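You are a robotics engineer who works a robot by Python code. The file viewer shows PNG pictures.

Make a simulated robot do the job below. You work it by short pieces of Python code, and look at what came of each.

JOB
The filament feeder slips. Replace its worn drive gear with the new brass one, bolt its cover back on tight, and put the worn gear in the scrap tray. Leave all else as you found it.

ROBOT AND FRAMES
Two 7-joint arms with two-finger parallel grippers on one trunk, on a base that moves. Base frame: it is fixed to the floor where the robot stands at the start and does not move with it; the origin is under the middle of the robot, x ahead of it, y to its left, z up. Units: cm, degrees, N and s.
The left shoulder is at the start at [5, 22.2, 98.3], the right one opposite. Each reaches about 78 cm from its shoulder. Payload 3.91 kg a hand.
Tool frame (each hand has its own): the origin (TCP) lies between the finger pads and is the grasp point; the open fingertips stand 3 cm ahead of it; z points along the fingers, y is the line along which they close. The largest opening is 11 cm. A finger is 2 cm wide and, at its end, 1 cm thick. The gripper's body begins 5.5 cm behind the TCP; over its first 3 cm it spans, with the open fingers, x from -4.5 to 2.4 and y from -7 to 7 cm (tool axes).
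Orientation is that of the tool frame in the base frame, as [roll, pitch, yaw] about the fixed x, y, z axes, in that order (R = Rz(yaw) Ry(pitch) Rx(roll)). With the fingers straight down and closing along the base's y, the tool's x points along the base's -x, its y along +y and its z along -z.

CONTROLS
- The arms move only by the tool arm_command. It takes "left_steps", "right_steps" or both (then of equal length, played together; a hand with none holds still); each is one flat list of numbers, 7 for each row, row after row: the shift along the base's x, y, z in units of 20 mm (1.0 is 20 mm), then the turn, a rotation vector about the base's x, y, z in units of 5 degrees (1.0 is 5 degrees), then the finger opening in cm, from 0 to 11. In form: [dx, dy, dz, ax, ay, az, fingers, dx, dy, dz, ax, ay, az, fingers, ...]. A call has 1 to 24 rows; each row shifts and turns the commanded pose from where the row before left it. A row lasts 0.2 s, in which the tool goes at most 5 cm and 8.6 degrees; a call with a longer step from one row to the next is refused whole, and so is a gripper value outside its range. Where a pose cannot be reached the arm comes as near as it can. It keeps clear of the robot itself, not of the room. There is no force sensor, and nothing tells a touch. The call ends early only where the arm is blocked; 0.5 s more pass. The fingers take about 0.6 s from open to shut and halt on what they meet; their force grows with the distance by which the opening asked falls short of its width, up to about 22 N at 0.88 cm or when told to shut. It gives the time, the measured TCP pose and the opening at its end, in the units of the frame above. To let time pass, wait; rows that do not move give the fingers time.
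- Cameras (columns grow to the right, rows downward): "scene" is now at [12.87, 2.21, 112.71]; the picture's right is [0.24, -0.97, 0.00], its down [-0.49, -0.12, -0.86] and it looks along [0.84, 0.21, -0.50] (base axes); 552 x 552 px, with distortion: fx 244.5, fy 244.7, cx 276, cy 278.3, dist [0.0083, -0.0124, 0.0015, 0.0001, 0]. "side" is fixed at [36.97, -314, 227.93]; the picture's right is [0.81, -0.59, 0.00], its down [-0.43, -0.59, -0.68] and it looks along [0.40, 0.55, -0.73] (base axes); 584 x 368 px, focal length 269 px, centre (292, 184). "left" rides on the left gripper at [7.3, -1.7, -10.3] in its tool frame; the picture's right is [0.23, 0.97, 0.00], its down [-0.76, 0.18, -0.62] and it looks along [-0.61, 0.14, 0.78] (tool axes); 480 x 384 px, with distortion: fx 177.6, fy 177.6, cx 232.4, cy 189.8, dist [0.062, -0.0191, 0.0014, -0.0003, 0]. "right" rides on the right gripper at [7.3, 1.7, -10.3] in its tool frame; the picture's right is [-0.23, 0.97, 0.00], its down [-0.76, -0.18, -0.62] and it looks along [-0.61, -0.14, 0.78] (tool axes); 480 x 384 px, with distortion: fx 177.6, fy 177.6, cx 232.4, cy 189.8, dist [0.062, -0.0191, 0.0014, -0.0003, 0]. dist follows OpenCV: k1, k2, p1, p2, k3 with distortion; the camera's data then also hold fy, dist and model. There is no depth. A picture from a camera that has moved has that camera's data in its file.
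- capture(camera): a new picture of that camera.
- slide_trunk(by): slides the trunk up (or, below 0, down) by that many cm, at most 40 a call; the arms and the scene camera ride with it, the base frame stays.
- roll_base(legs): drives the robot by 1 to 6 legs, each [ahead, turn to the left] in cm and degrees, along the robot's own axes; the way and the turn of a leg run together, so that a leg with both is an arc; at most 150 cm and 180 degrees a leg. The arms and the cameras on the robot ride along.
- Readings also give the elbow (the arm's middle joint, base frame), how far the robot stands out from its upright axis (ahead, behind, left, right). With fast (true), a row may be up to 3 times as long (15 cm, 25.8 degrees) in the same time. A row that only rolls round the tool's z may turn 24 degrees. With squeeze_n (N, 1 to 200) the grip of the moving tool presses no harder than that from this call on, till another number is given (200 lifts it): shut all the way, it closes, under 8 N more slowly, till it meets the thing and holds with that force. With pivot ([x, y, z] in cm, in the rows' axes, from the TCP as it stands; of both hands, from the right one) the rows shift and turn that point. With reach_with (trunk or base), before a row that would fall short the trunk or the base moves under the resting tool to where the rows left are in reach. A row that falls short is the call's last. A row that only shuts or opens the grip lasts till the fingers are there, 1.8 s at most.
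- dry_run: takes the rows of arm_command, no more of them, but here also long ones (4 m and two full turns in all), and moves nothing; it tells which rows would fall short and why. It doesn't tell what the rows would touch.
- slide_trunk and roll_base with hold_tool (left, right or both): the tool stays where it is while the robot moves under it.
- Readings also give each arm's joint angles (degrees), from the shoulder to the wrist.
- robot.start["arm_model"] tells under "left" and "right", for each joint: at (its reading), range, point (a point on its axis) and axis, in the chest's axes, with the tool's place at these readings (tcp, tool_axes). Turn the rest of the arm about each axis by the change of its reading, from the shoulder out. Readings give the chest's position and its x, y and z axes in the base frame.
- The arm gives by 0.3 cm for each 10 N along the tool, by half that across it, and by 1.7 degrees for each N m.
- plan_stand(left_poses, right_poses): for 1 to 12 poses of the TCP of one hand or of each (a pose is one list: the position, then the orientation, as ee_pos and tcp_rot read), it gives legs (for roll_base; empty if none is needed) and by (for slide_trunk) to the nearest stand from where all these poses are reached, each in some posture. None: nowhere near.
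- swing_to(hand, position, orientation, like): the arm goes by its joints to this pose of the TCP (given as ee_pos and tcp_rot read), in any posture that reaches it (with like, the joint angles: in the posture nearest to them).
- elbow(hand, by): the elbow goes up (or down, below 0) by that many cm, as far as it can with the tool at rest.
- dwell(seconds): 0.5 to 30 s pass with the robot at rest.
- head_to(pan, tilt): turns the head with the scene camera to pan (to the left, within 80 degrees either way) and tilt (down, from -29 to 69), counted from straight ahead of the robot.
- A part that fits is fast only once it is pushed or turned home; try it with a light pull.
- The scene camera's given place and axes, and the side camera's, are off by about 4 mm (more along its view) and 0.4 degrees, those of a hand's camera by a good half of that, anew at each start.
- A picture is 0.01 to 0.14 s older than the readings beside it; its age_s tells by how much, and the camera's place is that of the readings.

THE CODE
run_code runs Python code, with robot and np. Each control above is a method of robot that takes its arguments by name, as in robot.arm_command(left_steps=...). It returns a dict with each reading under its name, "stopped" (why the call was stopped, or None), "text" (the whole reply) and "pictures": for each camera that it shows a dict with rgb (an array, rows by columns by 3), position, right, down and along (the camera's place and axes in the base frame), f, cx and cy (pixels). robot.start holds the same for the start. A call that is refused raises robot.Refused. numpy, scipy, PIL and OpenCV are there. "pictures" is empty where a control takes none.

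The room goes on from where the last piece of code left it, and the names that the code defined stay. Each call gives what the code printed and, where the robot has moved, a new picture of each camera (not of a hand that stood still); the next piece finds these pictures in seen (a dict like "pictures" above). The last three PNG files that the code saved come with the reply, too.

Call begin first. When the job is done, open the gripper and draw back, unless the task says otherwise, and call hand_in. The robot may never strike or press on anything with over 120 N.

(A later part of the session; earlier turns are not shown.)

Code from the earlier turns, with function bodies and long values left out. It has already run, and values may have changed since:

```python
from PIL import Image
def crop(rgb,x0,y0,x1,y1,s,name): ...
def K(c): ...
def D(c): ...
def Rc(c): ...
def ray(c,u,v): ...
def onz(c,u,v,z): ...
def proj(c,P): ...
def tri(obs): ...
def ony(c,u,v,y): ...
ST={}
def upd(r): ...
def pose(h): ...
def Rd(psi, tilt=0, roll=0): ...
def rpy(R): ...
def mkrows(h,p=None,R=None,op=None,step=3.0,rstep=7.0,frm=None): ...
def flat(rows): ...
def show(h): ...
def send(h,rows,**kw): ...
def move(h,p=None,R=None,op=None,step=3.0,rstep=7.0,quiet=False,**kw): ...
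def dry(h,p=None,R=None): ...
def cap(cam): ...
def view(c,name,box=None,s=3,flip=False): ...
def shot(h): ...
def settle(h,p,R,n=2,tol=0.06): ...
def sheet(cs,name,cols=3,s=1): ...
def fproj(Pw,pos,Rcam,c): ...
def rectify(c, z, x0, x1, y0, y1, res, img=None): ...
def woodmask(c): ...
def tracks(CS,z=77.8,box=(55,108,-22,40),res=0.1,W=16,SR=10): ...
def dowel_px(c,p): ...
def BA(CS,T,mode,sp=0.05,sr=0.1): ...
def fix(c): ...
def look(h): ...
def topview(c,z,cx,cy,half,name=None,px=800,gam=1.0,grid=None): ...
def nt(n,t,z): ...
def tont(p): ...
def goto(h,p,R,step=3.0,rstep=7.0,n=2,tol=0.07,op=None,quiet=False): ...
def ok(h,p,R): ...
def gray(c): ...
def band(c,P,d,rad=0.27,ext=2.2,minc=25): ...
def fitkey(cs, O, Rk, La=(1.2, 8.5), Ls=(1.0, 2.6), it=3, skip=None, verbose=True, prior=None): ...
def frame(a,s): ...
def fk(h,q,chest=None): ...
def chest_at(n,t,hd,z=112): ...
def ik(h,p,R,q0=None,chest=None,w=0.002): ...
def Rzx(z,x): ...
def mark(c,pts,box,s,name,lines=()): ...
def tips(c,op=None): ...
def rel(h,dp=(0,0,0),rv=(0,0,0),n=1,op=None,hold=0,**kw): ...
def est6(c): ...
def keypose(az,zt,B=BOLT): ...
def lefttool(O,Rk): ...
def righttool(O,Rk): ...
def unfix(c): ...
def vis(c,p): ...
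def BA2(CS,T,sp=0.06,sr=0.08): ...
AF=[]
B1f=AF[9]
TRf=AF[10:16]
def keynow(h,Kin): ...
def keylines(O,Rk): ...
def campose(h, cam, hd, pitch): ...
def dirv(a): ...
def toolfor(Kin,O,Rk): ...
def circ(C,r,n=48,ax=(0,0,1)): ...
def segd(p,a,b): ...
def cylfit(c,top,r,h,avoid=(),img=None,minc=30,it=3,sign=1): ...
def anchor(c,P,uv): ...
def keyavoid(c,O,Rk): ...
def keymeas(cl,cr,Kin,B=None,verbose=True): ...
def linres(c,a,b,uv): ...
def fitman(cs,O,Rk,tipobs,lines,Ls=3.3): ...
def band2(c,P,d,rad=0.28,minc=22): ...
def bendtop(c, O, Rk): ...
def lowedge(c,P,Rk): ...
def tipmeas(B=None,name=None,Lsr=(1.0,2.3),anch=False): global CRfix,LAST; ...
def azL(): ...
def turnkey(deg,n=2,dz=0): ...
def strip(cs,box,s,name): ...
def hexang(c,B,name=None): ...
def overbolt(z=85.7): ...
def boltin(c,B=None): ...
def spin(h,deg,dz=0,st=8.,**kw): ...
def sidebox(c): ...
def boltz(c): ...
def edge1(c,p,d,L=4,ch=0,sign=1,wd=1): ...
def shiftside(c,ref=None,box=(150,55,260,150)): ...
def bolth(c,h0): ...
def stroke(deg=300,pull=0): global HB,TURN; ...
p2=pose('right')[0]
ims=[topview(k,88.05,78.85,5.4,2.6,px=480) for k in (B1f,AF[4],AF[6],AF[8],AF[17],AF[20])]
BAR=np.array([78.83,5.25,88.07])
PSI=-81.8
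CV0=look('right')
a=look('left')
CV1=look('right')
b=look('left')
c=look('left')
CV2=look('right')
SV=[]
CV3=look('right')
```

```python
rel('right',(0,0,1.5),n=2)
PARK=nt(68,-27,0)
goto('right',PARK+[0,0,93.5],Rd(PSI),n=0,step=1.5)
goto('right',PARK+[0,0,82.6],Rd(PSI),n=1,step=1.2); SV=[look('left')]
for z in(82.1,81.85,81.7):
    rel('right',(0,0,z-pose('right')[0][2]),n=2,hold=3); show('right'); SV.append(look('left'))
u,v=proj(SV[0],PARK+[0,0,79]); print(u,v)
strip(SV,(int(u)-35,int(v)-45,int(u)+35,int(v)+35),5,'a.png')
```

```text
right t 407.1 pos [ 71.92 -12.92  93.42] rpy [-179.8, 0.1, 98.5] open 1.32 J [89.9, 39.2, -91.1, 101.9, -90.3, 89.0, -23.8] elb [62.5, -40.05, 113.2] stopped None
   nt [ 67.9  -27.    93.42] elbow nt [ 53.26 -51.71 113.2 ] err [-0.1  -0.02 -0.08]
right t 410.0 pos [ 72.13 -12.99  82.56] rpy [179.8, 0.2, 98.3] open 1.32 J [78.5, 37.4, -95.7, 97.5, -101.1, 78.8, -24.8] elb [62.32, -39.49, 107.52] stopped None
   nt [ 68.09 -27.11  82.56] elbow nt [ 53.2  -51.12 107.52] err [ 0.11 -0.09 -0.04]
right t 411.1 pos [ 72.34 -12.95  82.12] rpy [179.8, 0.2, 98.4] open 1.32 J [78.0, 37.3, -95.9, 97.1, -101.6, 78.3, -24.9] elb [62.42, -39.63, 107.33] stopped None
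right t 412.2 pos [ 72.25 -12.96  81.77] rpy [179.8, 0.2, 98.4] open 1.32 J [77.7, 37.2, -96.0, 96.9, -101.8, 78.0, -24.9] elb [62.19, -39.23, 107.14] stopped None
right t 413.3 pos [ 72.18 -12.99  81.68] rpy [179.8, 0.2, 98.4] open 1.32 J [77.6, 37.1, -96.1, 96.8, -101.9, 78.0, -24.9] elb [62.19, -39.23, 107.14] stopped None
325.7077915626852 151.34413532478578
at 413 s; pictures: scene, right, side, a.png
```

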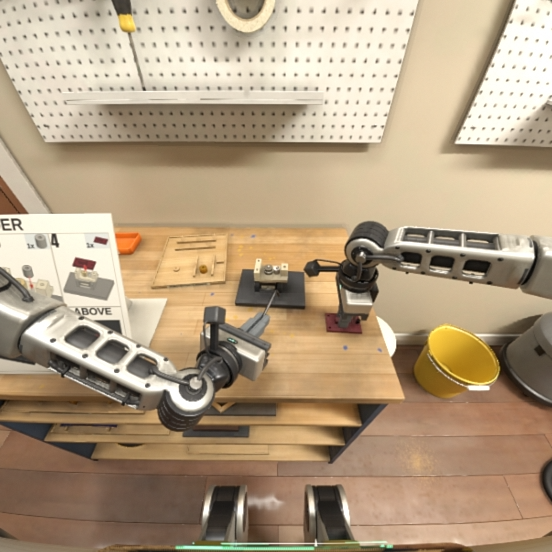

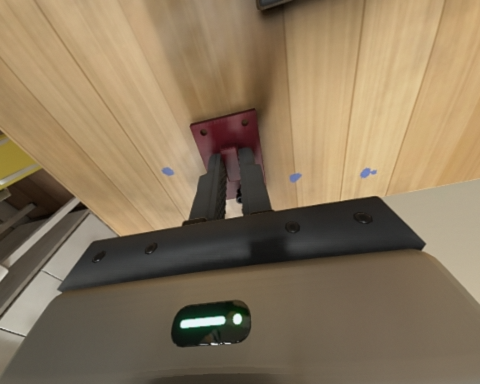

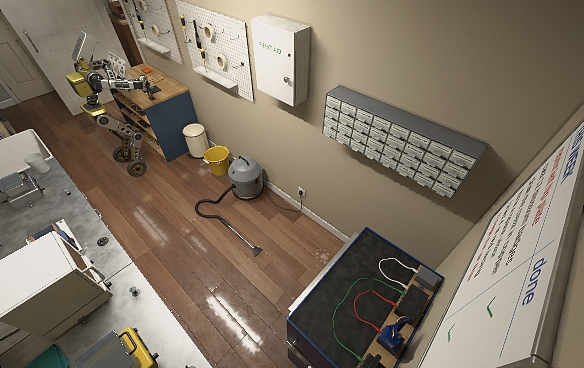

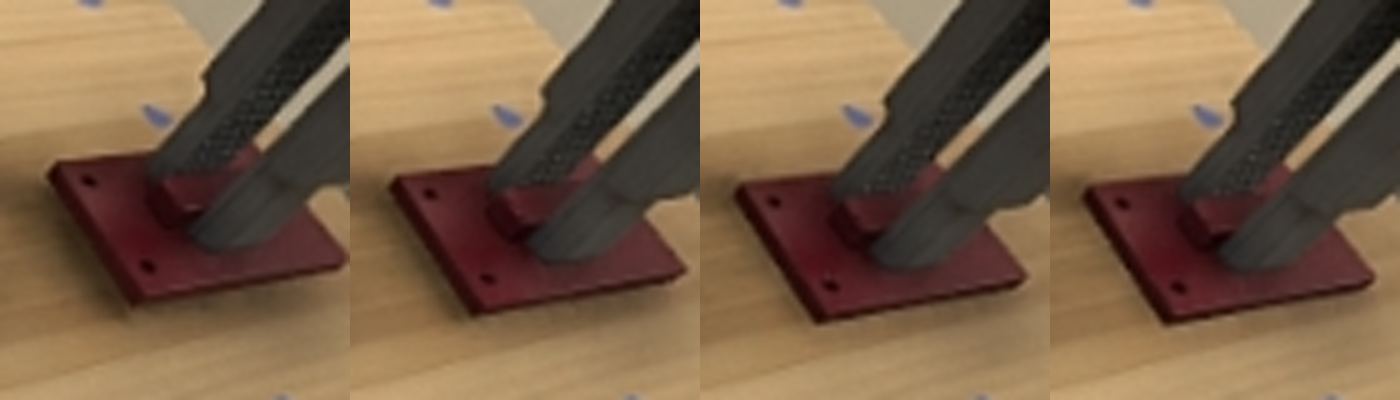

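```python
rel('right',(0,0,-0.1),n=1,hold=3); show('right'); PARKP=pose('right')
rel('right',op=2.6,hold=2); CP0=look('right'); rel('right',(0,0,4),n=4); CP1=look('right'); a=look('left')
goto('right',PARK+[0,0,94],Rd(PSI),n=0)
OV=[]
goto('right',[78.5,5.5,93],Rd(PSI),n=0,op=5); rel('right',hold=2); OV.append(look('right'))
goto('right',[77.5,5,92],Rd(-172),n=0); rel('right',hold=2); OV.append(look('right'))
goto('right',[78.5,5,92.5],Rd(-262),n=0); rel('right',hold=2); OV.append(look('right'))
LV=look('left')
strip([CP0,CP1],(170,70,290,210),5,'a.png'); strip(OV,(180,90,290,200),4,'b.png'); view(LV,'c.png',(155,20,255,100),11)
```

```text
right t 414.2 pos [ 72.22 -13.02  81.72] rpy [179.8, 0.2, 98.4] open 1.32 J [77.6, 37.3, -96.1, 96.8, -101.9, 77.9, -25.0] elb [62.19, -39.23, 107.14] stopped None
right t 417.3 pos [ 72.31 -12.73  94.15] rpy [-179.8, 0.2, 98.5] open 2.59 J [90.8, 38.4, -89.9, 100.7, -89.1, 90.7, -24.2] elb [62.77, -39.9, 112.77] stopped None
   nt [ 68.32 -26.89  94.15] elbow nt [ 53.56 -51.61 112.77] err [0.29 0.17 0.15]
right t 419.3 pos [78.22  5.36 92.69] rpy [-179.5, -0.2, 98.0] open 5.01 J [89.2, -1.8, -90.0, 49.3, -90.2, 89.6, -35.0] elb [63.66, -19.43, 112.04] stopped None
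   nt [ 77.72 -10.34  92.69] elbow nt [ 58.51 -31.73 112.04] err [-0.28 -0.14 -0.31]
right t 422.9 pos [77.59  4.79 92.09] rpy [-179.9, 0.0, 7.9] open 5.01 J [88.6, 0.5, -90.4, 53.8, -90.9, 88.9, 57.3] elb [64.11, -20.4, 111.77] stopped None
   nt [ 76.99 -10.78  92.09] elbow nt [ 58.76 -32.77 111.77] err [ 0.09 -0.21  0.09]
right t 426.5 pos [78.41  5.17 92.37] rpy [179.6, 0.1, -82.3] open 5.01 J [88.8, -1.4, -89.9, 49.1, -90.6, 89.4, 144.9] elb [63.4, -19.61, 111.8] stopped None
   nt [ 77.87 -10.57  92.37] elbow nt [ 58.22 -31.86 111.8 ] err [-0.09  0.17 -0.13]
at 427 s; pictures: scene, right, side, a.png, b.png, c.png
```

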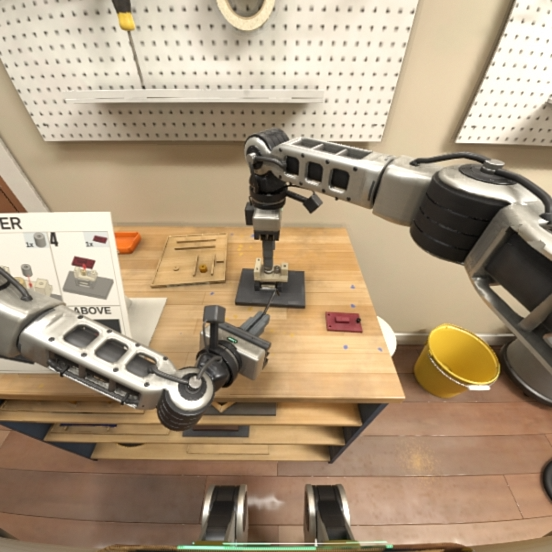

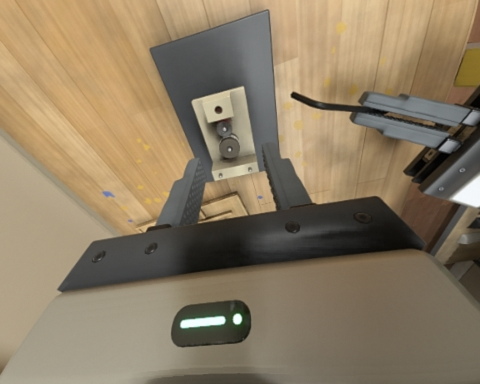

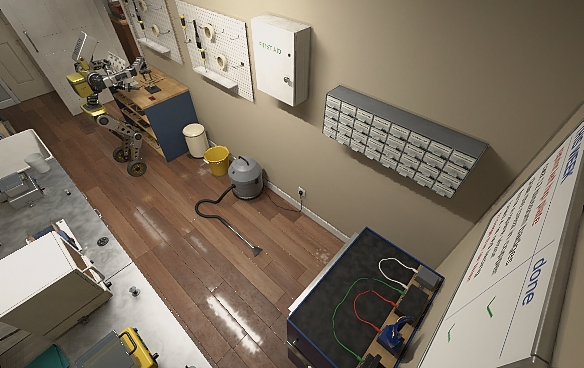

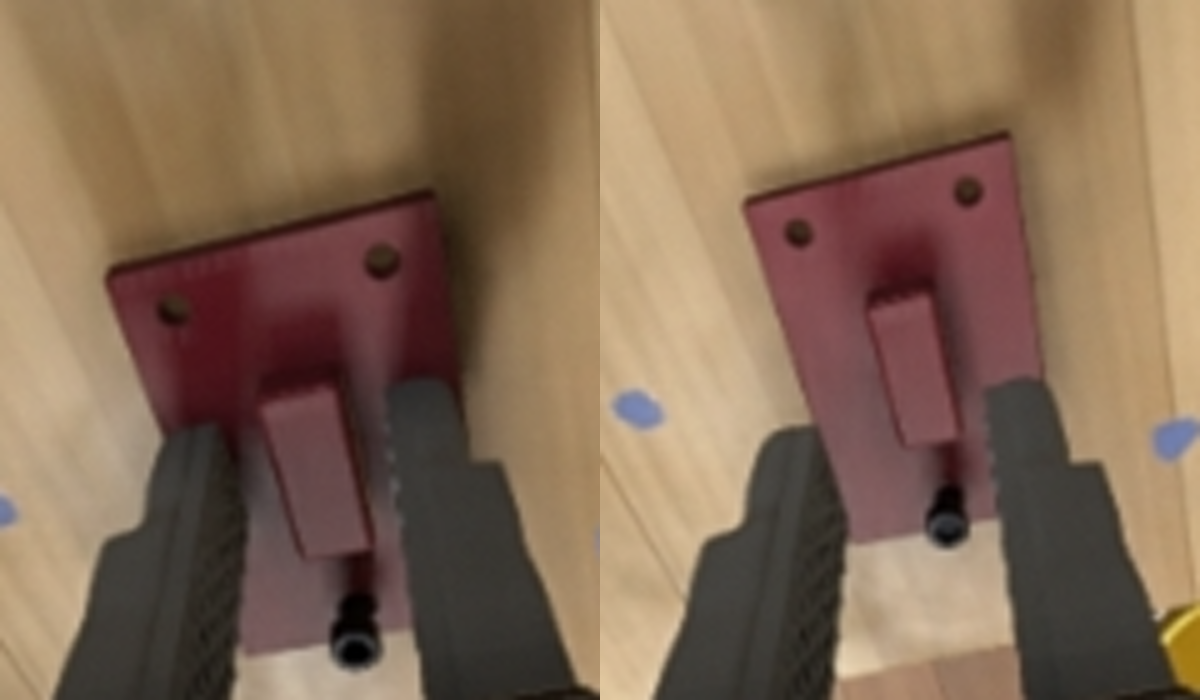

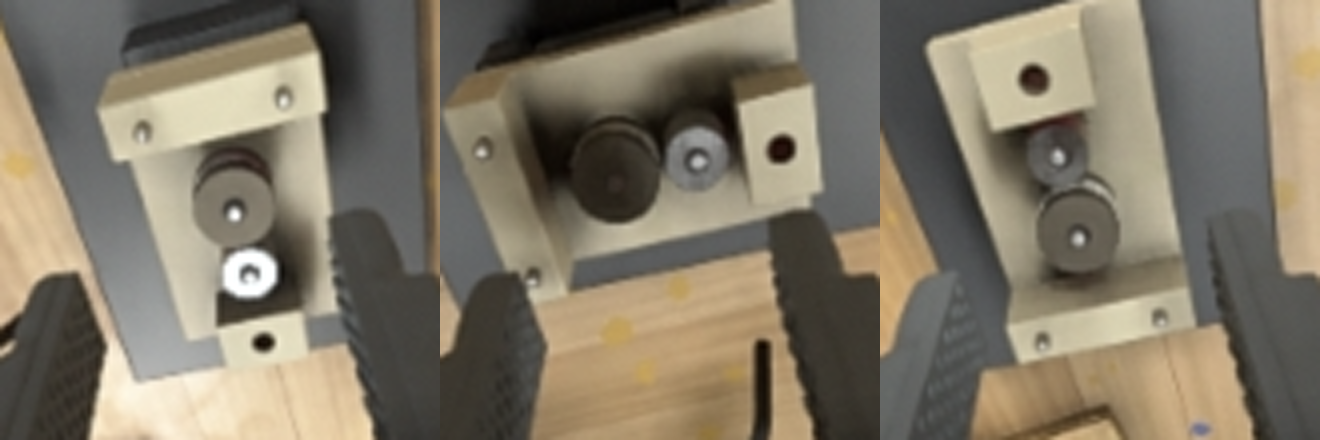

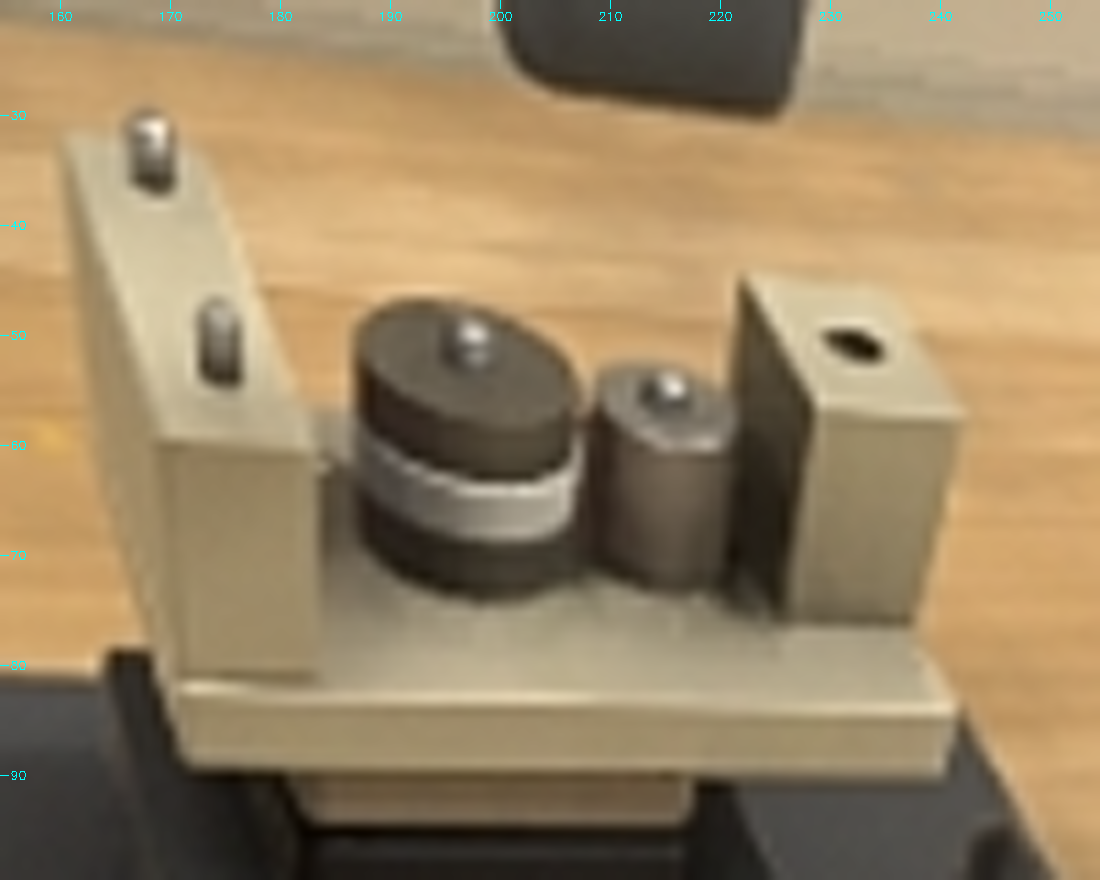

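```python
def sp(i,X,Y): return (OV[i],180+(X-440*i+.5)/4-.5,90+(Y+.5)/4-.5)
def lp(X,Y): return (LV,155+(X+.5)/11-.5,20+(Y+.5)/11-.5)
print('gear top',tri([sp(0,233,207),sp(1,616,177),sp(2,1078,232),lp(467,362)]))
print('idler top',tri([sp(0,250,274),sp(1,697,159),sp(2,1057,153),lp(663,405)]))
print('hole',tri([sp(0,263,343),sp(1,781,148),sp(2,1033,79),lp(855,345)]))
print('dowel far top',tri([sp(0,283,98),sp(1,484,150),sp(2,1042,344),lp(149,122)]))
print('dowel near top',tri([sp(0,141,133),sp(1,532,277),sp(2,1160,320),lp(218,310)]))
ims=[topview(k,86.1,78.8,5.2,4.2,px=480) for k in OV]
Image.fromarray(np.hstack(ims)).save('a.png')
```

```text
gear top (array([78.77,  5.48, 86.12]), [[-0.2, 0.4], [-0.2, 0.4], [-0.7, 0.3], [0.0, 0.6]])
idler top (array([79.03,  3.55, 85.97]), [[-0.7, 0.0], [0.0, -0.5], [-0.4, 0.4], [0.2, 0.0]])
hole (array([79.3 ,  1.72, 86.6 ]), [[-0.5, 0.1], [0.0, -0.1], [-0.5, -0.0], [-0.1, -0.0]])
dowel far top (array([79.97,  8.17, 87.  ]), [[-0.6, 0.8], [-0.4, -0.1], [-0.4, 0.4], [0.0, 0.6]])
dowel near top (array([76.85,  7.72, 87.01]), [[-0.3, 0.7], [0.0, 0.1], [-0.6, 0.4], [-0.1, 0.7]])
at 427 s; pictures: a.png
```

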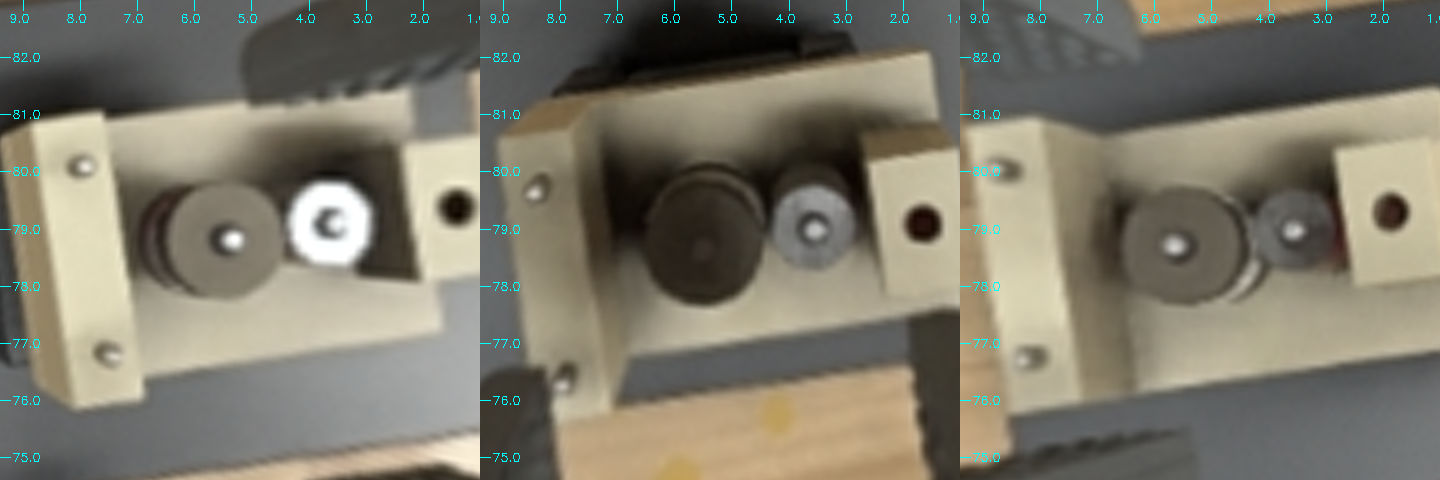

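```python
GEAR=np.array([78.77,5.48,86.12])
spin('right',180)
goto('right',[GEAR[0],GEAR[1],90.5],Rd(PSI),n=1,op=3.2); rel('right',hold=2)
c=look('right'); topview(c,86.12,*c['tp'][:2],1.6,'a.png',px=640); print(c['tp'])
```

```text
right t 433.5 pos [78.69  5.44 90.53] rpy [179.7, 0.0, 97.9] open 3.18 J [87.3, -2.4, -91.5, 47.5, -91.3, 87.0, -36.0] elb [63.31, -19.15, 110.99] stopped None
   nt [ 78.19 -10.36  90.53] elbow nt [ 58.22 -31.39 110.99] err [-0.08 -0.04  0.03]
[78.71  5.43 90.52]
at 434 s; pictures: scene, right, side, a.png
```

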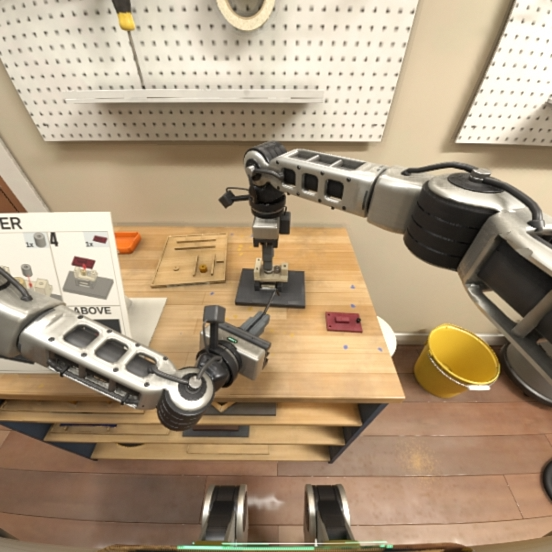

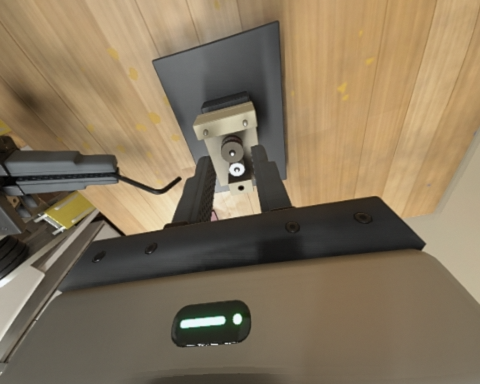

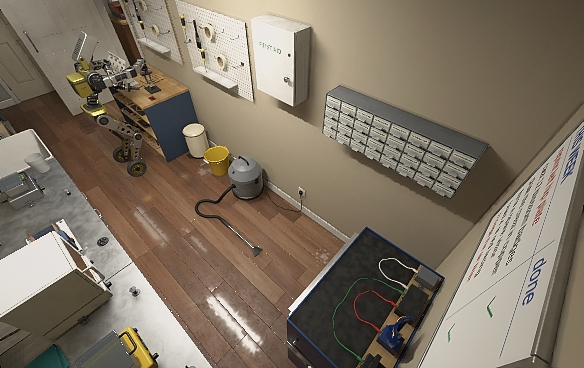

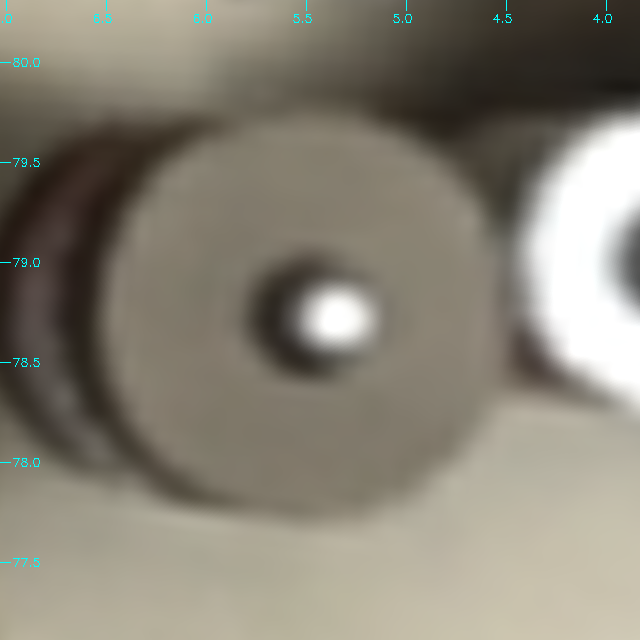

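```python
rel('right',(0.02,0.06,88.05-c['tp'][2]),n=5,hold=3); show('right'); G0=look('right'); a=look('left')
rel('right',op=0,hold=3); show('right'); G1=look('right'); GEARP=pose('right'); SV=[a,look('left')]
for dz in(0.3,0.3):
    rel('right',(0,0,dz),n=2,hold=4); show('right'); SV.append(look('left'))
G2=look('right')
strip(SV,(160,20,250,100),4,'a.png'); strip([G0,G1,G2],(190,110,280,210),5,'b.png')
```

```text
right t 435.8 pos [78.75  5.61 88.19] rpy [179.7, 0.0, 97.9] open 3.18 J [85.0, -3.0, -92.5, 46.3, -92.3, 84.7, -36.5] elb [63.39, -18.88, 109.69] stopped None
right t 437.0 pos [78.79  5.61 88.19] rpy [179.7, 0.0, 97.9] open 1.96 J [85.0, -3.1, -92.5, 46.1, -92.3, 84.7, -36.6] elb [62.98, -19.0, 109.87] stopped None
right t 438.3 pos [78.71  5.59 88.56] rpy [179.7, 0.0, 97.9] open 1.96 J [85.3, -3.0, -92.4, 46.2, -92.2, 85.0, -36.5] elb [63.13, -18.81, 109.97] stopped None
right t 439.6 pos [78.77  5.61 88.69] rpy [179.6, 0.0, 97.9] open 1.96 J [85.5, -2.8, -92.3, 46.9, -92.2, 85.1, -36.1] elb [63.23, -18.85, 110.0] stopped None
at 440 s; pictures: scene, right, side, a.png, b.png
```

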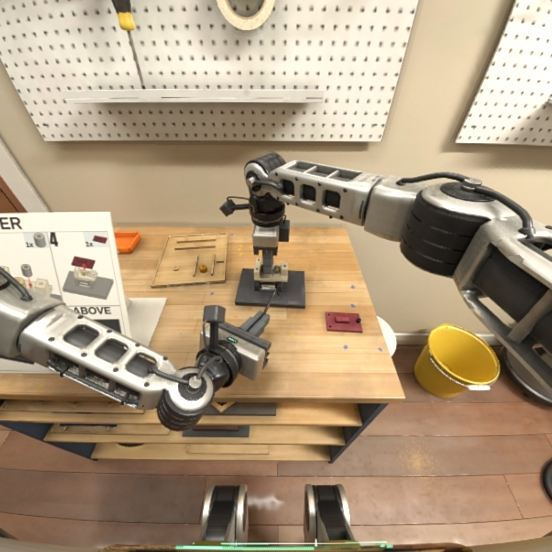

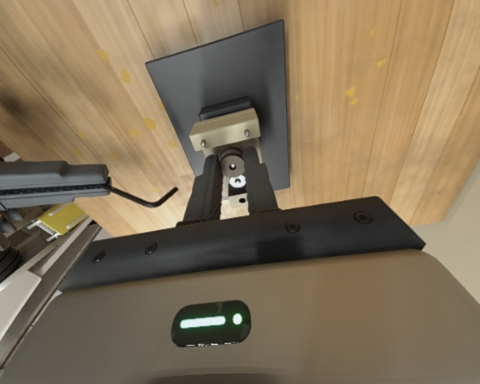

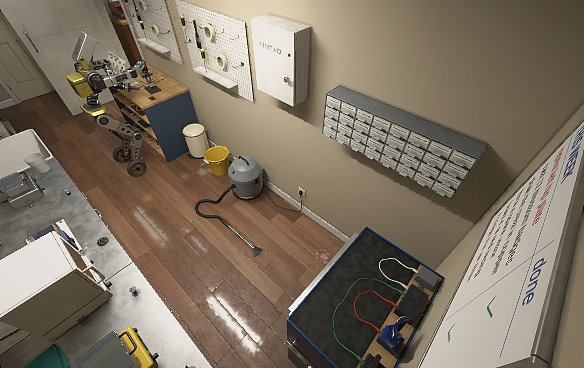

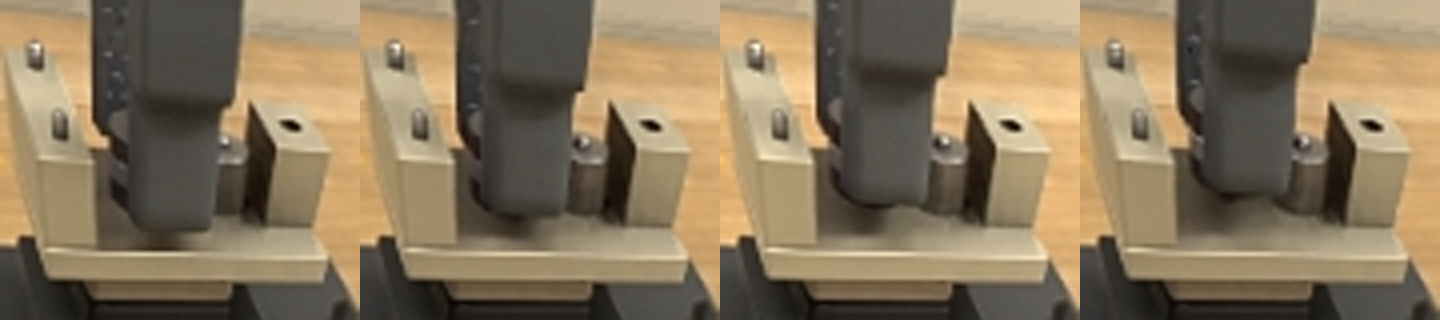

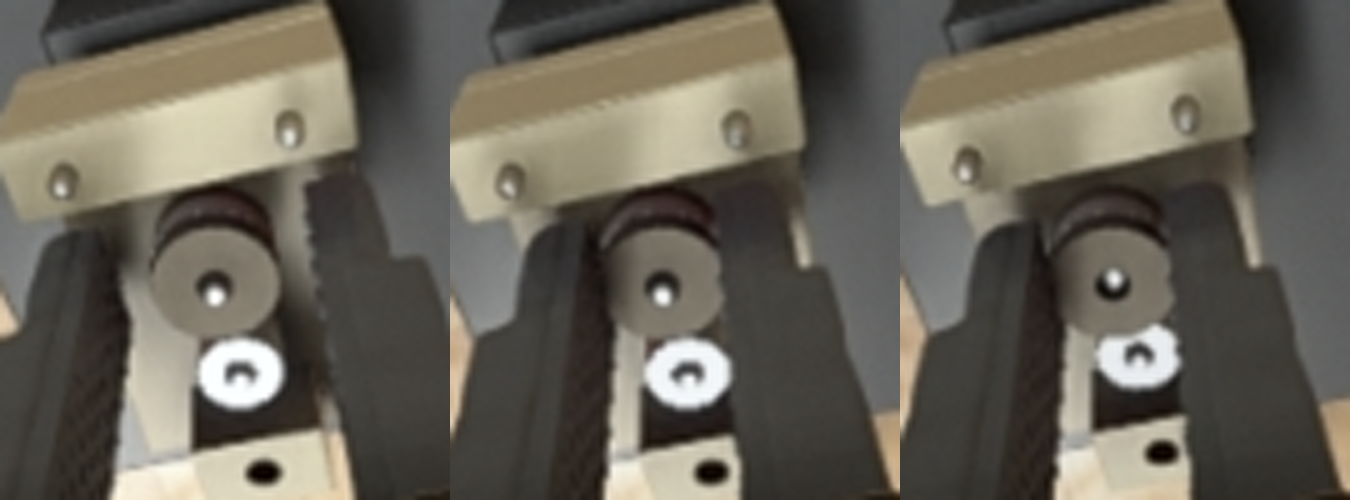

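```python
SV=[];GS=[]
for dz in(0.7,0.8,2.5):
    rel('right',(0,0,dz),n=4,hold=2); show('right'); SV.append(look('left')); GS.append(look('right'))
view(SV[-1],'a.png',(155,0,255,100),10); strip(GS,(190,100,280,200),5,'b.png'); LV2=SV[-1]
```

```text
right t 440.9 pos [78.75  5.58 89.46] rpy [179.6, 0.0, 97.9] open 1.96 J [86.2, -2.9, -92.0, 46.7, -91.8, 85.9, -36.3] elb [63.15, -18.58, 110.31] stopped None
right t 442.2 pos [78.68  5.44 90.32] rpy [179.7, 0.0, 97.9] open 1.96 J [87.0, -2.4, -91.7, 47.7, -91.4, 86.7, -35.8] elb [63.46, -19.02, 110.87] stopped None
right t 443.5 pos [78.8   5.46 92.69] rpy [179.7, 0.0, 97.9] open 1.96 J [89.4, -2.4, -90.6, 47.7, -90.3, 89.0, -35.9] elb [63.55, -19.07, 112.09] stopped None
at 444 s; pictures: scene, right, side, a.png, b.png
```

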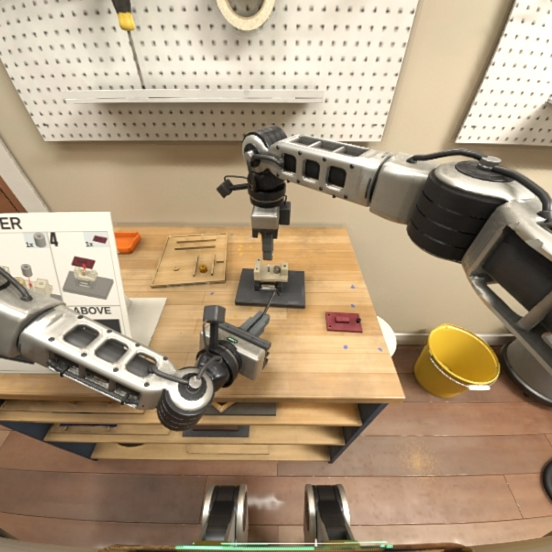

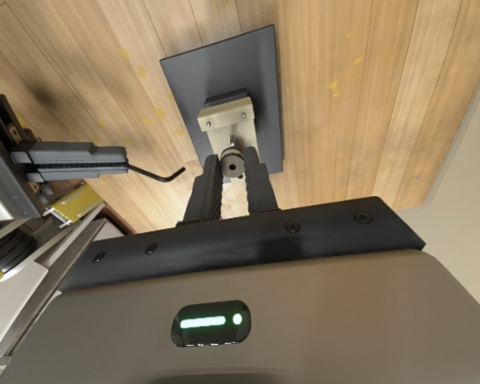

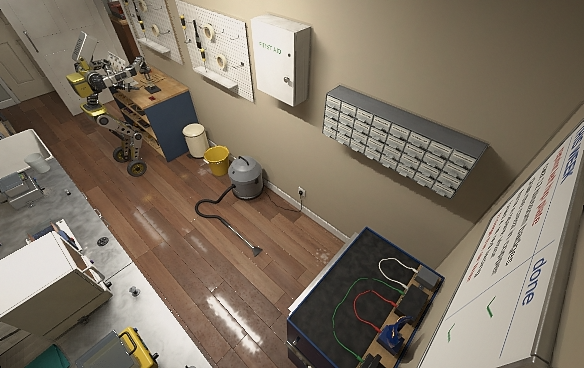

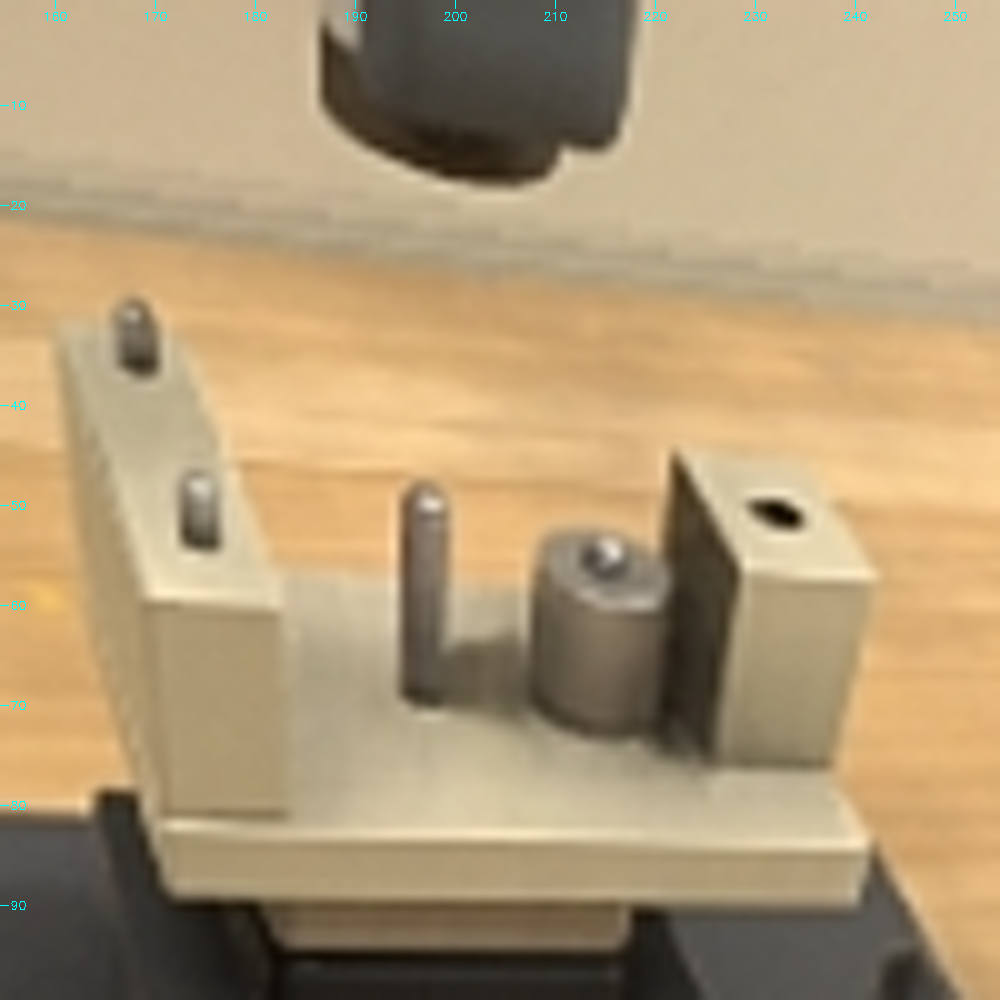

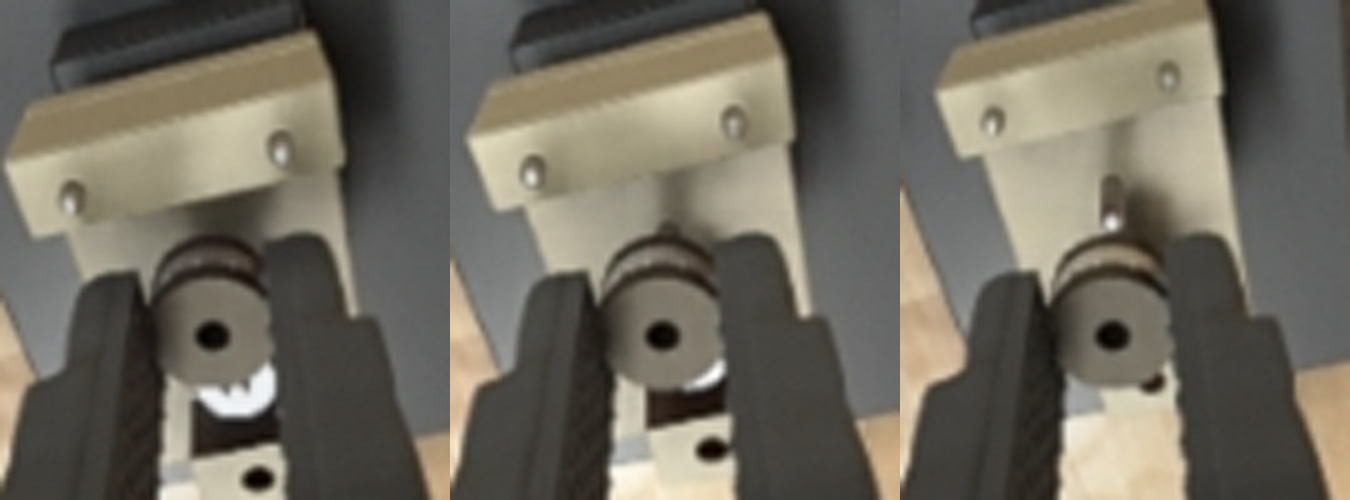

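```python
cu,cv_=np.meshgrid(np.linspace(0,1,30),np.linspace(15,57,43)); CARD=np.array([nt(56.5+15.2*a,b,78+26.3*a) for a,b in zip(cu.ravel(),cv_.ravel())]+[nt(73,15,z) for z in range(78,104)])
def clear(h,q,chest=None):
    p,R,pts=fk(h,q,chest); segs=[(pts[1],pts[3]),(pts[3],pts[5]),(pts[5],p-R[:,2]*6)]
    return [round(min(np.linalg.norm(CARD-(a+t*(b-a)),axis=1).min() for t in np.linspace(0,1,12)),1) for a,b in segs]
for k in (TRf[0],TRf[1],TRf[2]): pass
print('scrap corners',[tont(tri([(TRf[1],*a),(TRf[2],*b)])[0]) for a,b in (((72,83),(43,88)),((102,156),(89,175)))])
view(TRf[1],'a.png',(0,60,130,190),7); view(TRf[2],'b.png',(0,60,130,200),7)
for t0 in(0,4,8,12):
  for th in(55,70):
    for zt in(112,118):
      for tau in(20,35):
        ch=chest_at(23.3,t0,11.5+th,zt); R=Rd(11.5+38+180,-tau); p=nt(95,35.5,79)-R[:,2]*3.6
        q,e=ik('right',p,R,[90,50,-100,50,-95,65,50],ch); pts=fk('right',q,ch)[2]
        if e<0.05 and q[3]>25: print(t0,th,zt,tau,np.round(q),np.round(tont(pts[3])),np.round(tont(pts[5])),clear('right',q,ch))
```

```text
scrap corners [array([99.02, 28.01, 83.31]), array([92.5 , 30.82, 79.25])]
0 55 112 35 [  79.   33. -103.   42. -104.   41.   39.] [ 71.   4. 107.] [85. 28. 98.] [np.float64(11.3), np.float64(3.9), np.float64(14.7)]
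0 55 118 35 [  71.   25. -101.   26.  -99.   34.   30.] [ 68.   7. 109.] [85. 28. 98.] [np.float64(10.0), np.float64(2.2), np.float64(14.7)]
0 70 112 20 [ 80.  52. -99.  44. -91.  55.  27.] [ 74.   8. 108.] [ 89.  31. 100.] [np.float64(8.5), np.float64(5.7), np.float64(17.7)]
0 70 112 35 [  80.   62. -105.   65. -114.   40.   53.] [ 75.   3. 109.] [85. 28. 98.] [np.float64(13.4), np.float64(6.5), np.float64(14.7)]
0 70 118 20 [ 71.  46. -96.  32. -87.  49.  21.] [ 72.  10. 111.] [ 89.  31. 100.] [np.float64(8.1), np.float64(5.6), np.float64(17.7)]
0 70 118 35 [  72.   56. -106.   57. -114.   33.   55.] [ 74.   5. 112.] [85. 28. 98.] [np.float64(12.9), np.float64(6.4), np.float64(14.7)]
4 55 112 35 [  80.   43. -104.   56. -110.   41.   46.] [ 73.   3. 108.] [85. 28. 98.] [np.float64(12.2), np.float64(5.2), np.float64(14.7)]
4 55 118 35 [  73.   37. -105.   45. -108.   33.   44.] [ 71.   5. 110.] [85. 28. 98.] [np.float64(11.4), np.float64(4.5), np.float64(14.7)]
4 70 112 20 [  81.   62. -102.   56.  -93.   54.   31.] [ 75.   7. 109.] [ 89.  31. 100.] [np.float64(9.9), np.float64(7.0), np.float64(17.7)]
4 70 112 35 [  80.   70. -106.   74. -118.   40.   56.] [ 76.   3. 109.] [85. 28. 98.] [np.float64(13.4), np.float64(6.9), np.float64(14.7)]
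4 70 118 20 [  72.   56. -101.   48.  -90.   47.   28.] [ 74.   9. 112.] [ 89.  31. 100.] [np.float64(10.1), np.float64(7.8), np.float64(17.7)]
4 70 118 35 [  72.   64. -106.   66. -120.   32.   60.] [ 75.   5. 113.] [85. 28. 98.] [np.float64(13.5), np.float64(7.1), np.float64(14.7)]
8 55 112 20 [ 81.  41. -99.  44. -92.  56.  24.] [ 73.   8. 108.] [ 89.  31. 100.] [np.float64(7.7), np.float64(4.9), np.float64(17.7)]
8 55 112 35 [  81.   51. -105.   66. -114.   41.   49.] [ 74.   3. 108.] [85. 28. 98.] [np.float64(12.7), np.float64(5.8), np.float64(14.7)]
8 55 118 20 [ 73.  35. -97.  33. -90.  50.  18.] [ 71.  10. 110.] [ 89.  31. 100.] [np.float64(7.5), np.float64(4.9), np.float64(17.7)]
8 55 118 35 [  74.   46. -105.   57. -115.   33.   50.] [ 73.   5. 111.] [85. 28. 98.] [np.float64(12.1), np.float64(5.6), np.float64(14.7)]
8 70 112 20 [  82.   70. -104.   65.  -95.   52.   32.] [ 76.   7. 110.] [ 89.  31. 100.] [np.float64(10.1), np.float64(7.7), np.float64(17.7)]
8 70 112 35 [  80.   77. -106.   81. -120.   39.   56.] [ 76.   3. 110.] [85. 28. 98.] [np.float64(13.1), np.float64(6.9), np.float64(14.7)]
8 70 118 20 [  74.   65. -104.   58.  -92.   44.   31.] [ 75.   9. 113.] [ 89.  31. 100.] [np.float64(11.4), np.float64(9.0), np.float64(17.7)]
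8 70 118 35 [  71.   71. -107.   73. -124.   31.   63.] [ 75.   6. 114.] [85. 28. 98.] [np.float64(13.7), np.float64(7.5), np.float64(14.7)]
12 55 112 20 [  82.   50. -101.   56.  -94.   55.   27.] [ 74.   8. 109.] [ 89.  31. 100.] [np.float64(8.7), np.float64(6.0), np.float64(17.7)]
12 55 112 35 [  81.   59. -105.   74. -117.   40.   50.] [ 74.   3. 109.] [85. 28. 98.] [np.float64(12.7), np.float64(6.0), np.float64(14.7)]
12 55 118 20 [  74.   45. -100.   48.  -92.   48.   24.] [ 73.  10. 111.] [ 89.  31. 100.] [np.float64(9.1), np.float64(6.7), np.float64(17.7)]
12 55 118 35 [  73.   54. -105.   66. -119.   33.   53.] [ 74.   5. 112.] [85. 28. 98.] [np.float64(12.6), np.float64(6.1), np.float64(14.7)]
12 70 112 20 [  83.   77. -105.   73.  -96.   51.   33.] [ 76.   7. 110.] [ 89.  31. 100.] [np.float64(9.9), np.float64(7.9), np.float64(17.7)]
12 70 112 35 [  80.   84. -108.   86. -122.   38.   56.] [ 75.   4. 111.] [85. 28. 98.] [np.float64(12.4), np.float64(6.8), np.float64(14.7)]
12 70 118 20 [  75.   72. -106.   66.  -93.   42.   32.] [ 76.  10. 114.] [ 89.  31. 100.] [np.float64(11.9), np.float64(9.8), np.float64(17.7)]
12 70 118 35 [  71.   78. -108.   79. -127.   29.   65.] [ 75.   6. 115.] [85. 28. 98.] [np.float64(13.7), np.float64(7.8), np.float64(14.7)]
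at 444 s; pictures: a.png, b.png
```

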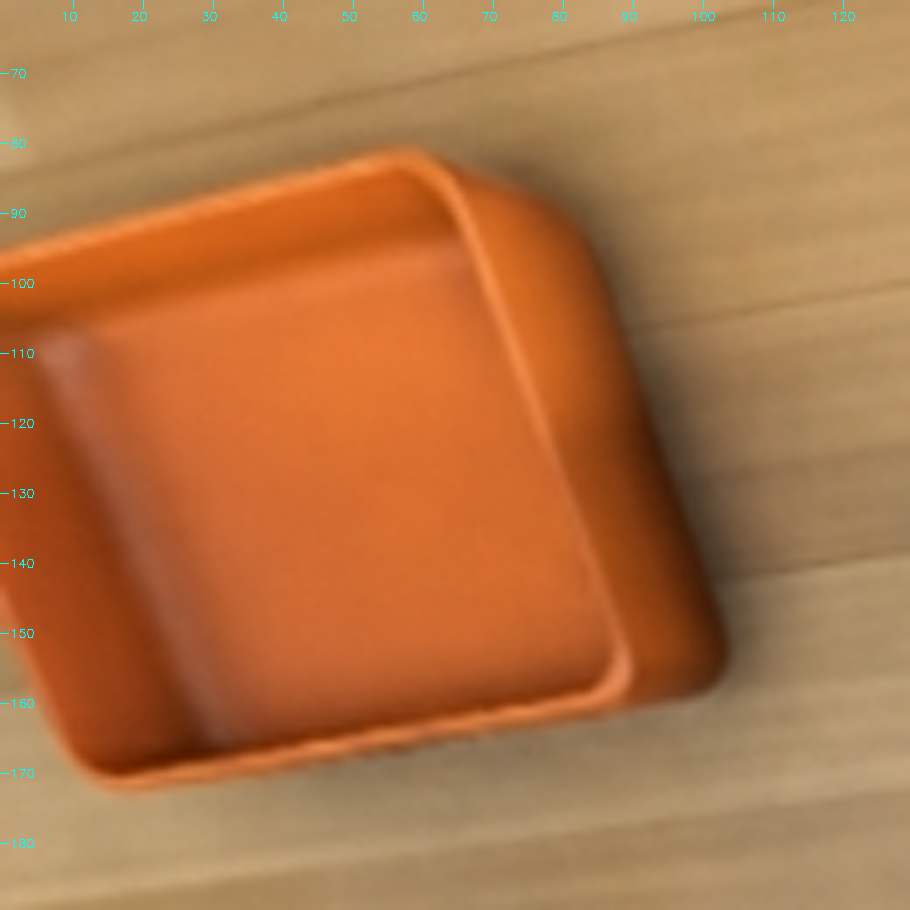

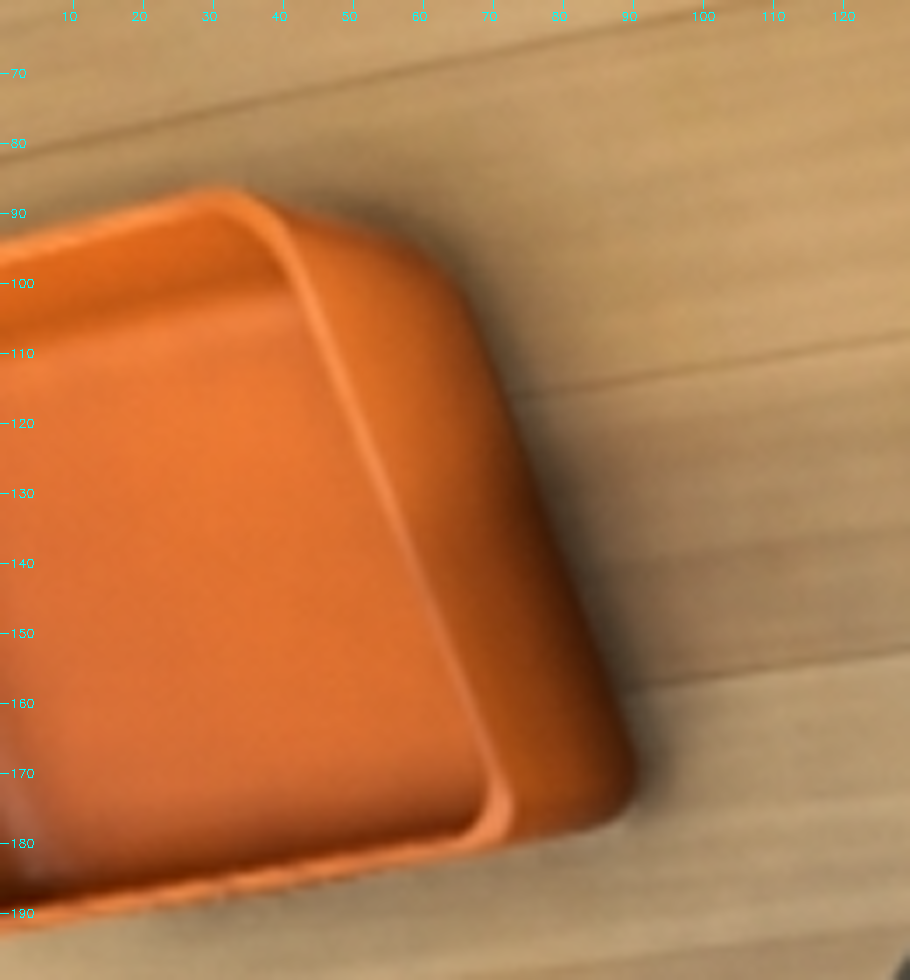

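```python
print([tont(tri([(TRf[1],*a),(TRf[2],*b)])[0]) for a,b in (((61,83),(36,89)),((87.5,157),(70.5,178)))],tont(onz(TRf[1],14,170,80.5)))
LVIEW=pose('left')
goto('right',nt(72,-20,100),Rd(-110),n=0)
goto('right',nt(60,-38,108),Rd(-160),n=0)
goto('left',nt(64,-6,93),Rd(168,-55),n=0)
if ok('left',nt(64,0,108),Rd(185,-15)): goto('left',nt(64,0,108),Rd(185,-15),n=0)
r=upd(robot.slide_trunk(by=7)); print(r['text'])
```

```text
[array([100.46,  31.9 ,  80.29]), array([92.52, 31.26, 80.79])] [92.3 41.5 80.5]
right t 444.9 pos [ 74.11  -5.3  100.14] rpy [-179.8, -0.2, 70.2] open 1.96 J [96.2, 23.3, -86.3, 84.7, -84.7, 96.4, 3.7] elb [64.45, -32.22, 115.86] stopped None
   nt [ 71.57 -19.97 100.14] elbow nt [ 56.73 -44.42 115.86] err [-0.43 -0.06  0.14]
right t 447.0 pos [ 66.75 -25.16 107.93] rpy [180.0, 0.3, 19.9] open 1.96 J [106.9, 61.5, -81.3, 114.4, -72.0, 107.9, 48.5] elb [55.24, -49.78, 117.16] stopped None
   nt [ 60.39 -37.96 107.93] elbow nt [ 44.21 -59.79 117.16] err [ 0.38  0.12 -0.07]
left t 448.0 pos [64.1   6.81 93.24] rpy [-179.8, -54.9, -11.9] open 0.42 J [94.6, 38.7, -116.2, 137.6, 16.3, -69.2, -82.1] elb [45.95, 36.97, 113.61] stopped None
   nt [64.17 -6.11 93.24] elbow nt [ 52.4   27.07 113.61] err [ 0.19 -0.07  0.24]
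left t 449.8 pos [ 62.67  12.42 107.7 ] rpy [179.8, -14.8, 5.0] open 0.42 J [122.2, 39.8, -99.5, 115.3, 103.5, -84.2, -112.8] elb [42.43, 36.28, 125.09] stopped None
   nt [ 63.89  -0.32 107.7 ] elbow nt [ 48.81  27.09 125.09] err [-0.05 -0.34 -0.3 ]
clock: 451.2
left_ee_pos: [62.51, 12.52, 114.73]
left_tcp_rot: [179.9, -14.9, 5.0]
left_opening: 0.42
left_joint angles: [123.1, 39.7, -100.5, 115.5, 103.8, -83.5, -112.8]
left_elbow: [42.56, 36.42, 132.13]
right_ee_pos: [66.86, -25.18, 114.64]
right_tcp_rot: [179.9, 0.1, 20.0]
right_opening: 1.96
right_joint angles: [107.8, 61.6, -82.2, 114.6, -71.9, 107.5, 48.4]
right_elbow: [55.18, -49.67, 124.52]
trunk travel left (down, up): [-43.5, 4.7]
robot x, y, heading: [25.5, -7.57, 11.9]
stands out: [47.2, 29.3, 46.0, 53.9]
chest position: [25.54, -7.54, 119.45]
chest axes: [[0.9784, 0.2068, -0.0003], [-0.2068, 0.9784, 0.0], [0.0003, 0.0, 1.0]]
head pan, tilt: [0.1, 44.9]
at 451 s; pictures: scene, right, left, side
```

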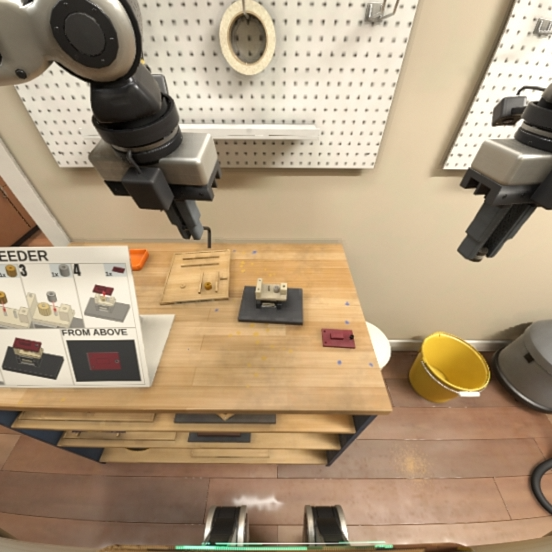

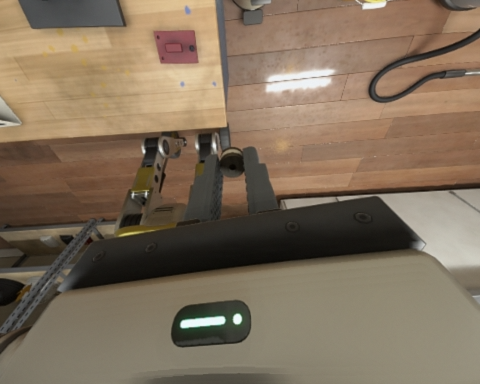

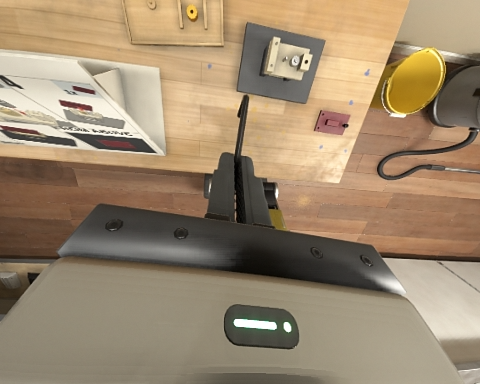

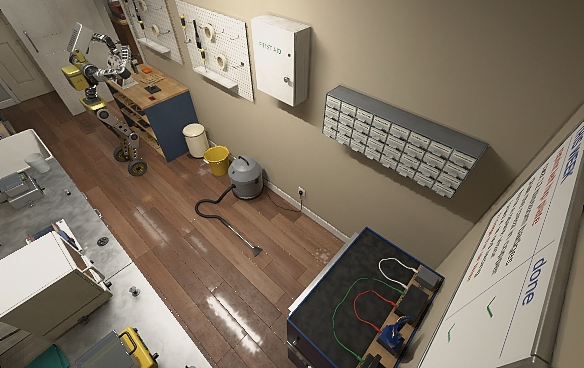

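```python
r=upd(robot.roll_base(legs=[[-9.5,0],[0,69.6],[27,0]])); print(r['text'])
upd(robot.head_to(pan=-45,tilt=45))
x_,y_,hd=ST['robot x, y, heading']; print(tont([x_,y_,0]),hd,tont(pose('right')[0]),tont(ST['right_elbow']),clear('right',ST['right_joint angles']))
```

```text
clock: 457.2
left_ee_pos: [16.51, 58.0, 114.54]
left_tcp_rot: [180.0, -15.2, 72.5]
left_opening: 0.42
left_joint angles: [123.1, 39.8, -100.4, 115.8, 103.5, -83.5, -112.5]
left_elbow: [-13.76, 48.81, 132.36]
right_ee_pos: [53.13, 47.56, 114.84]
right_tcp_rot: [179.8, 0.1, 87.4]
right_opening: 1.96
right_joint angles: [107.8, 61.6, -82.1, 114.6, -71.8, 107.6, 48.4]
right_elbow: [71.06, 27.04, 124.41]
trunk travel left (down, up): [-43.6, 4.7]
robot x, y, heading: [20.72, 16.08, 79.3]
stands out: [47.1, 29.3, 46.0, 53.9]
chest position: [20.84, 16.24, 119.43]
chest axes: [[0.1844, 0.9828, 0.0002], [-0.9828, 0.1844, 0.0], [0.0, -0.0002, 1.0]]
head pan, tilt: [0.1, 44.9]
[23.53 11.65  0.  ] 79.3 [ 61.56  36.06 114.82] [ 75.3   12.56 124.46] [np.float64(19.7), np.float64(20.7), np.float64(19.5)]
at 459 s; pictures: scene, right, left, side
```

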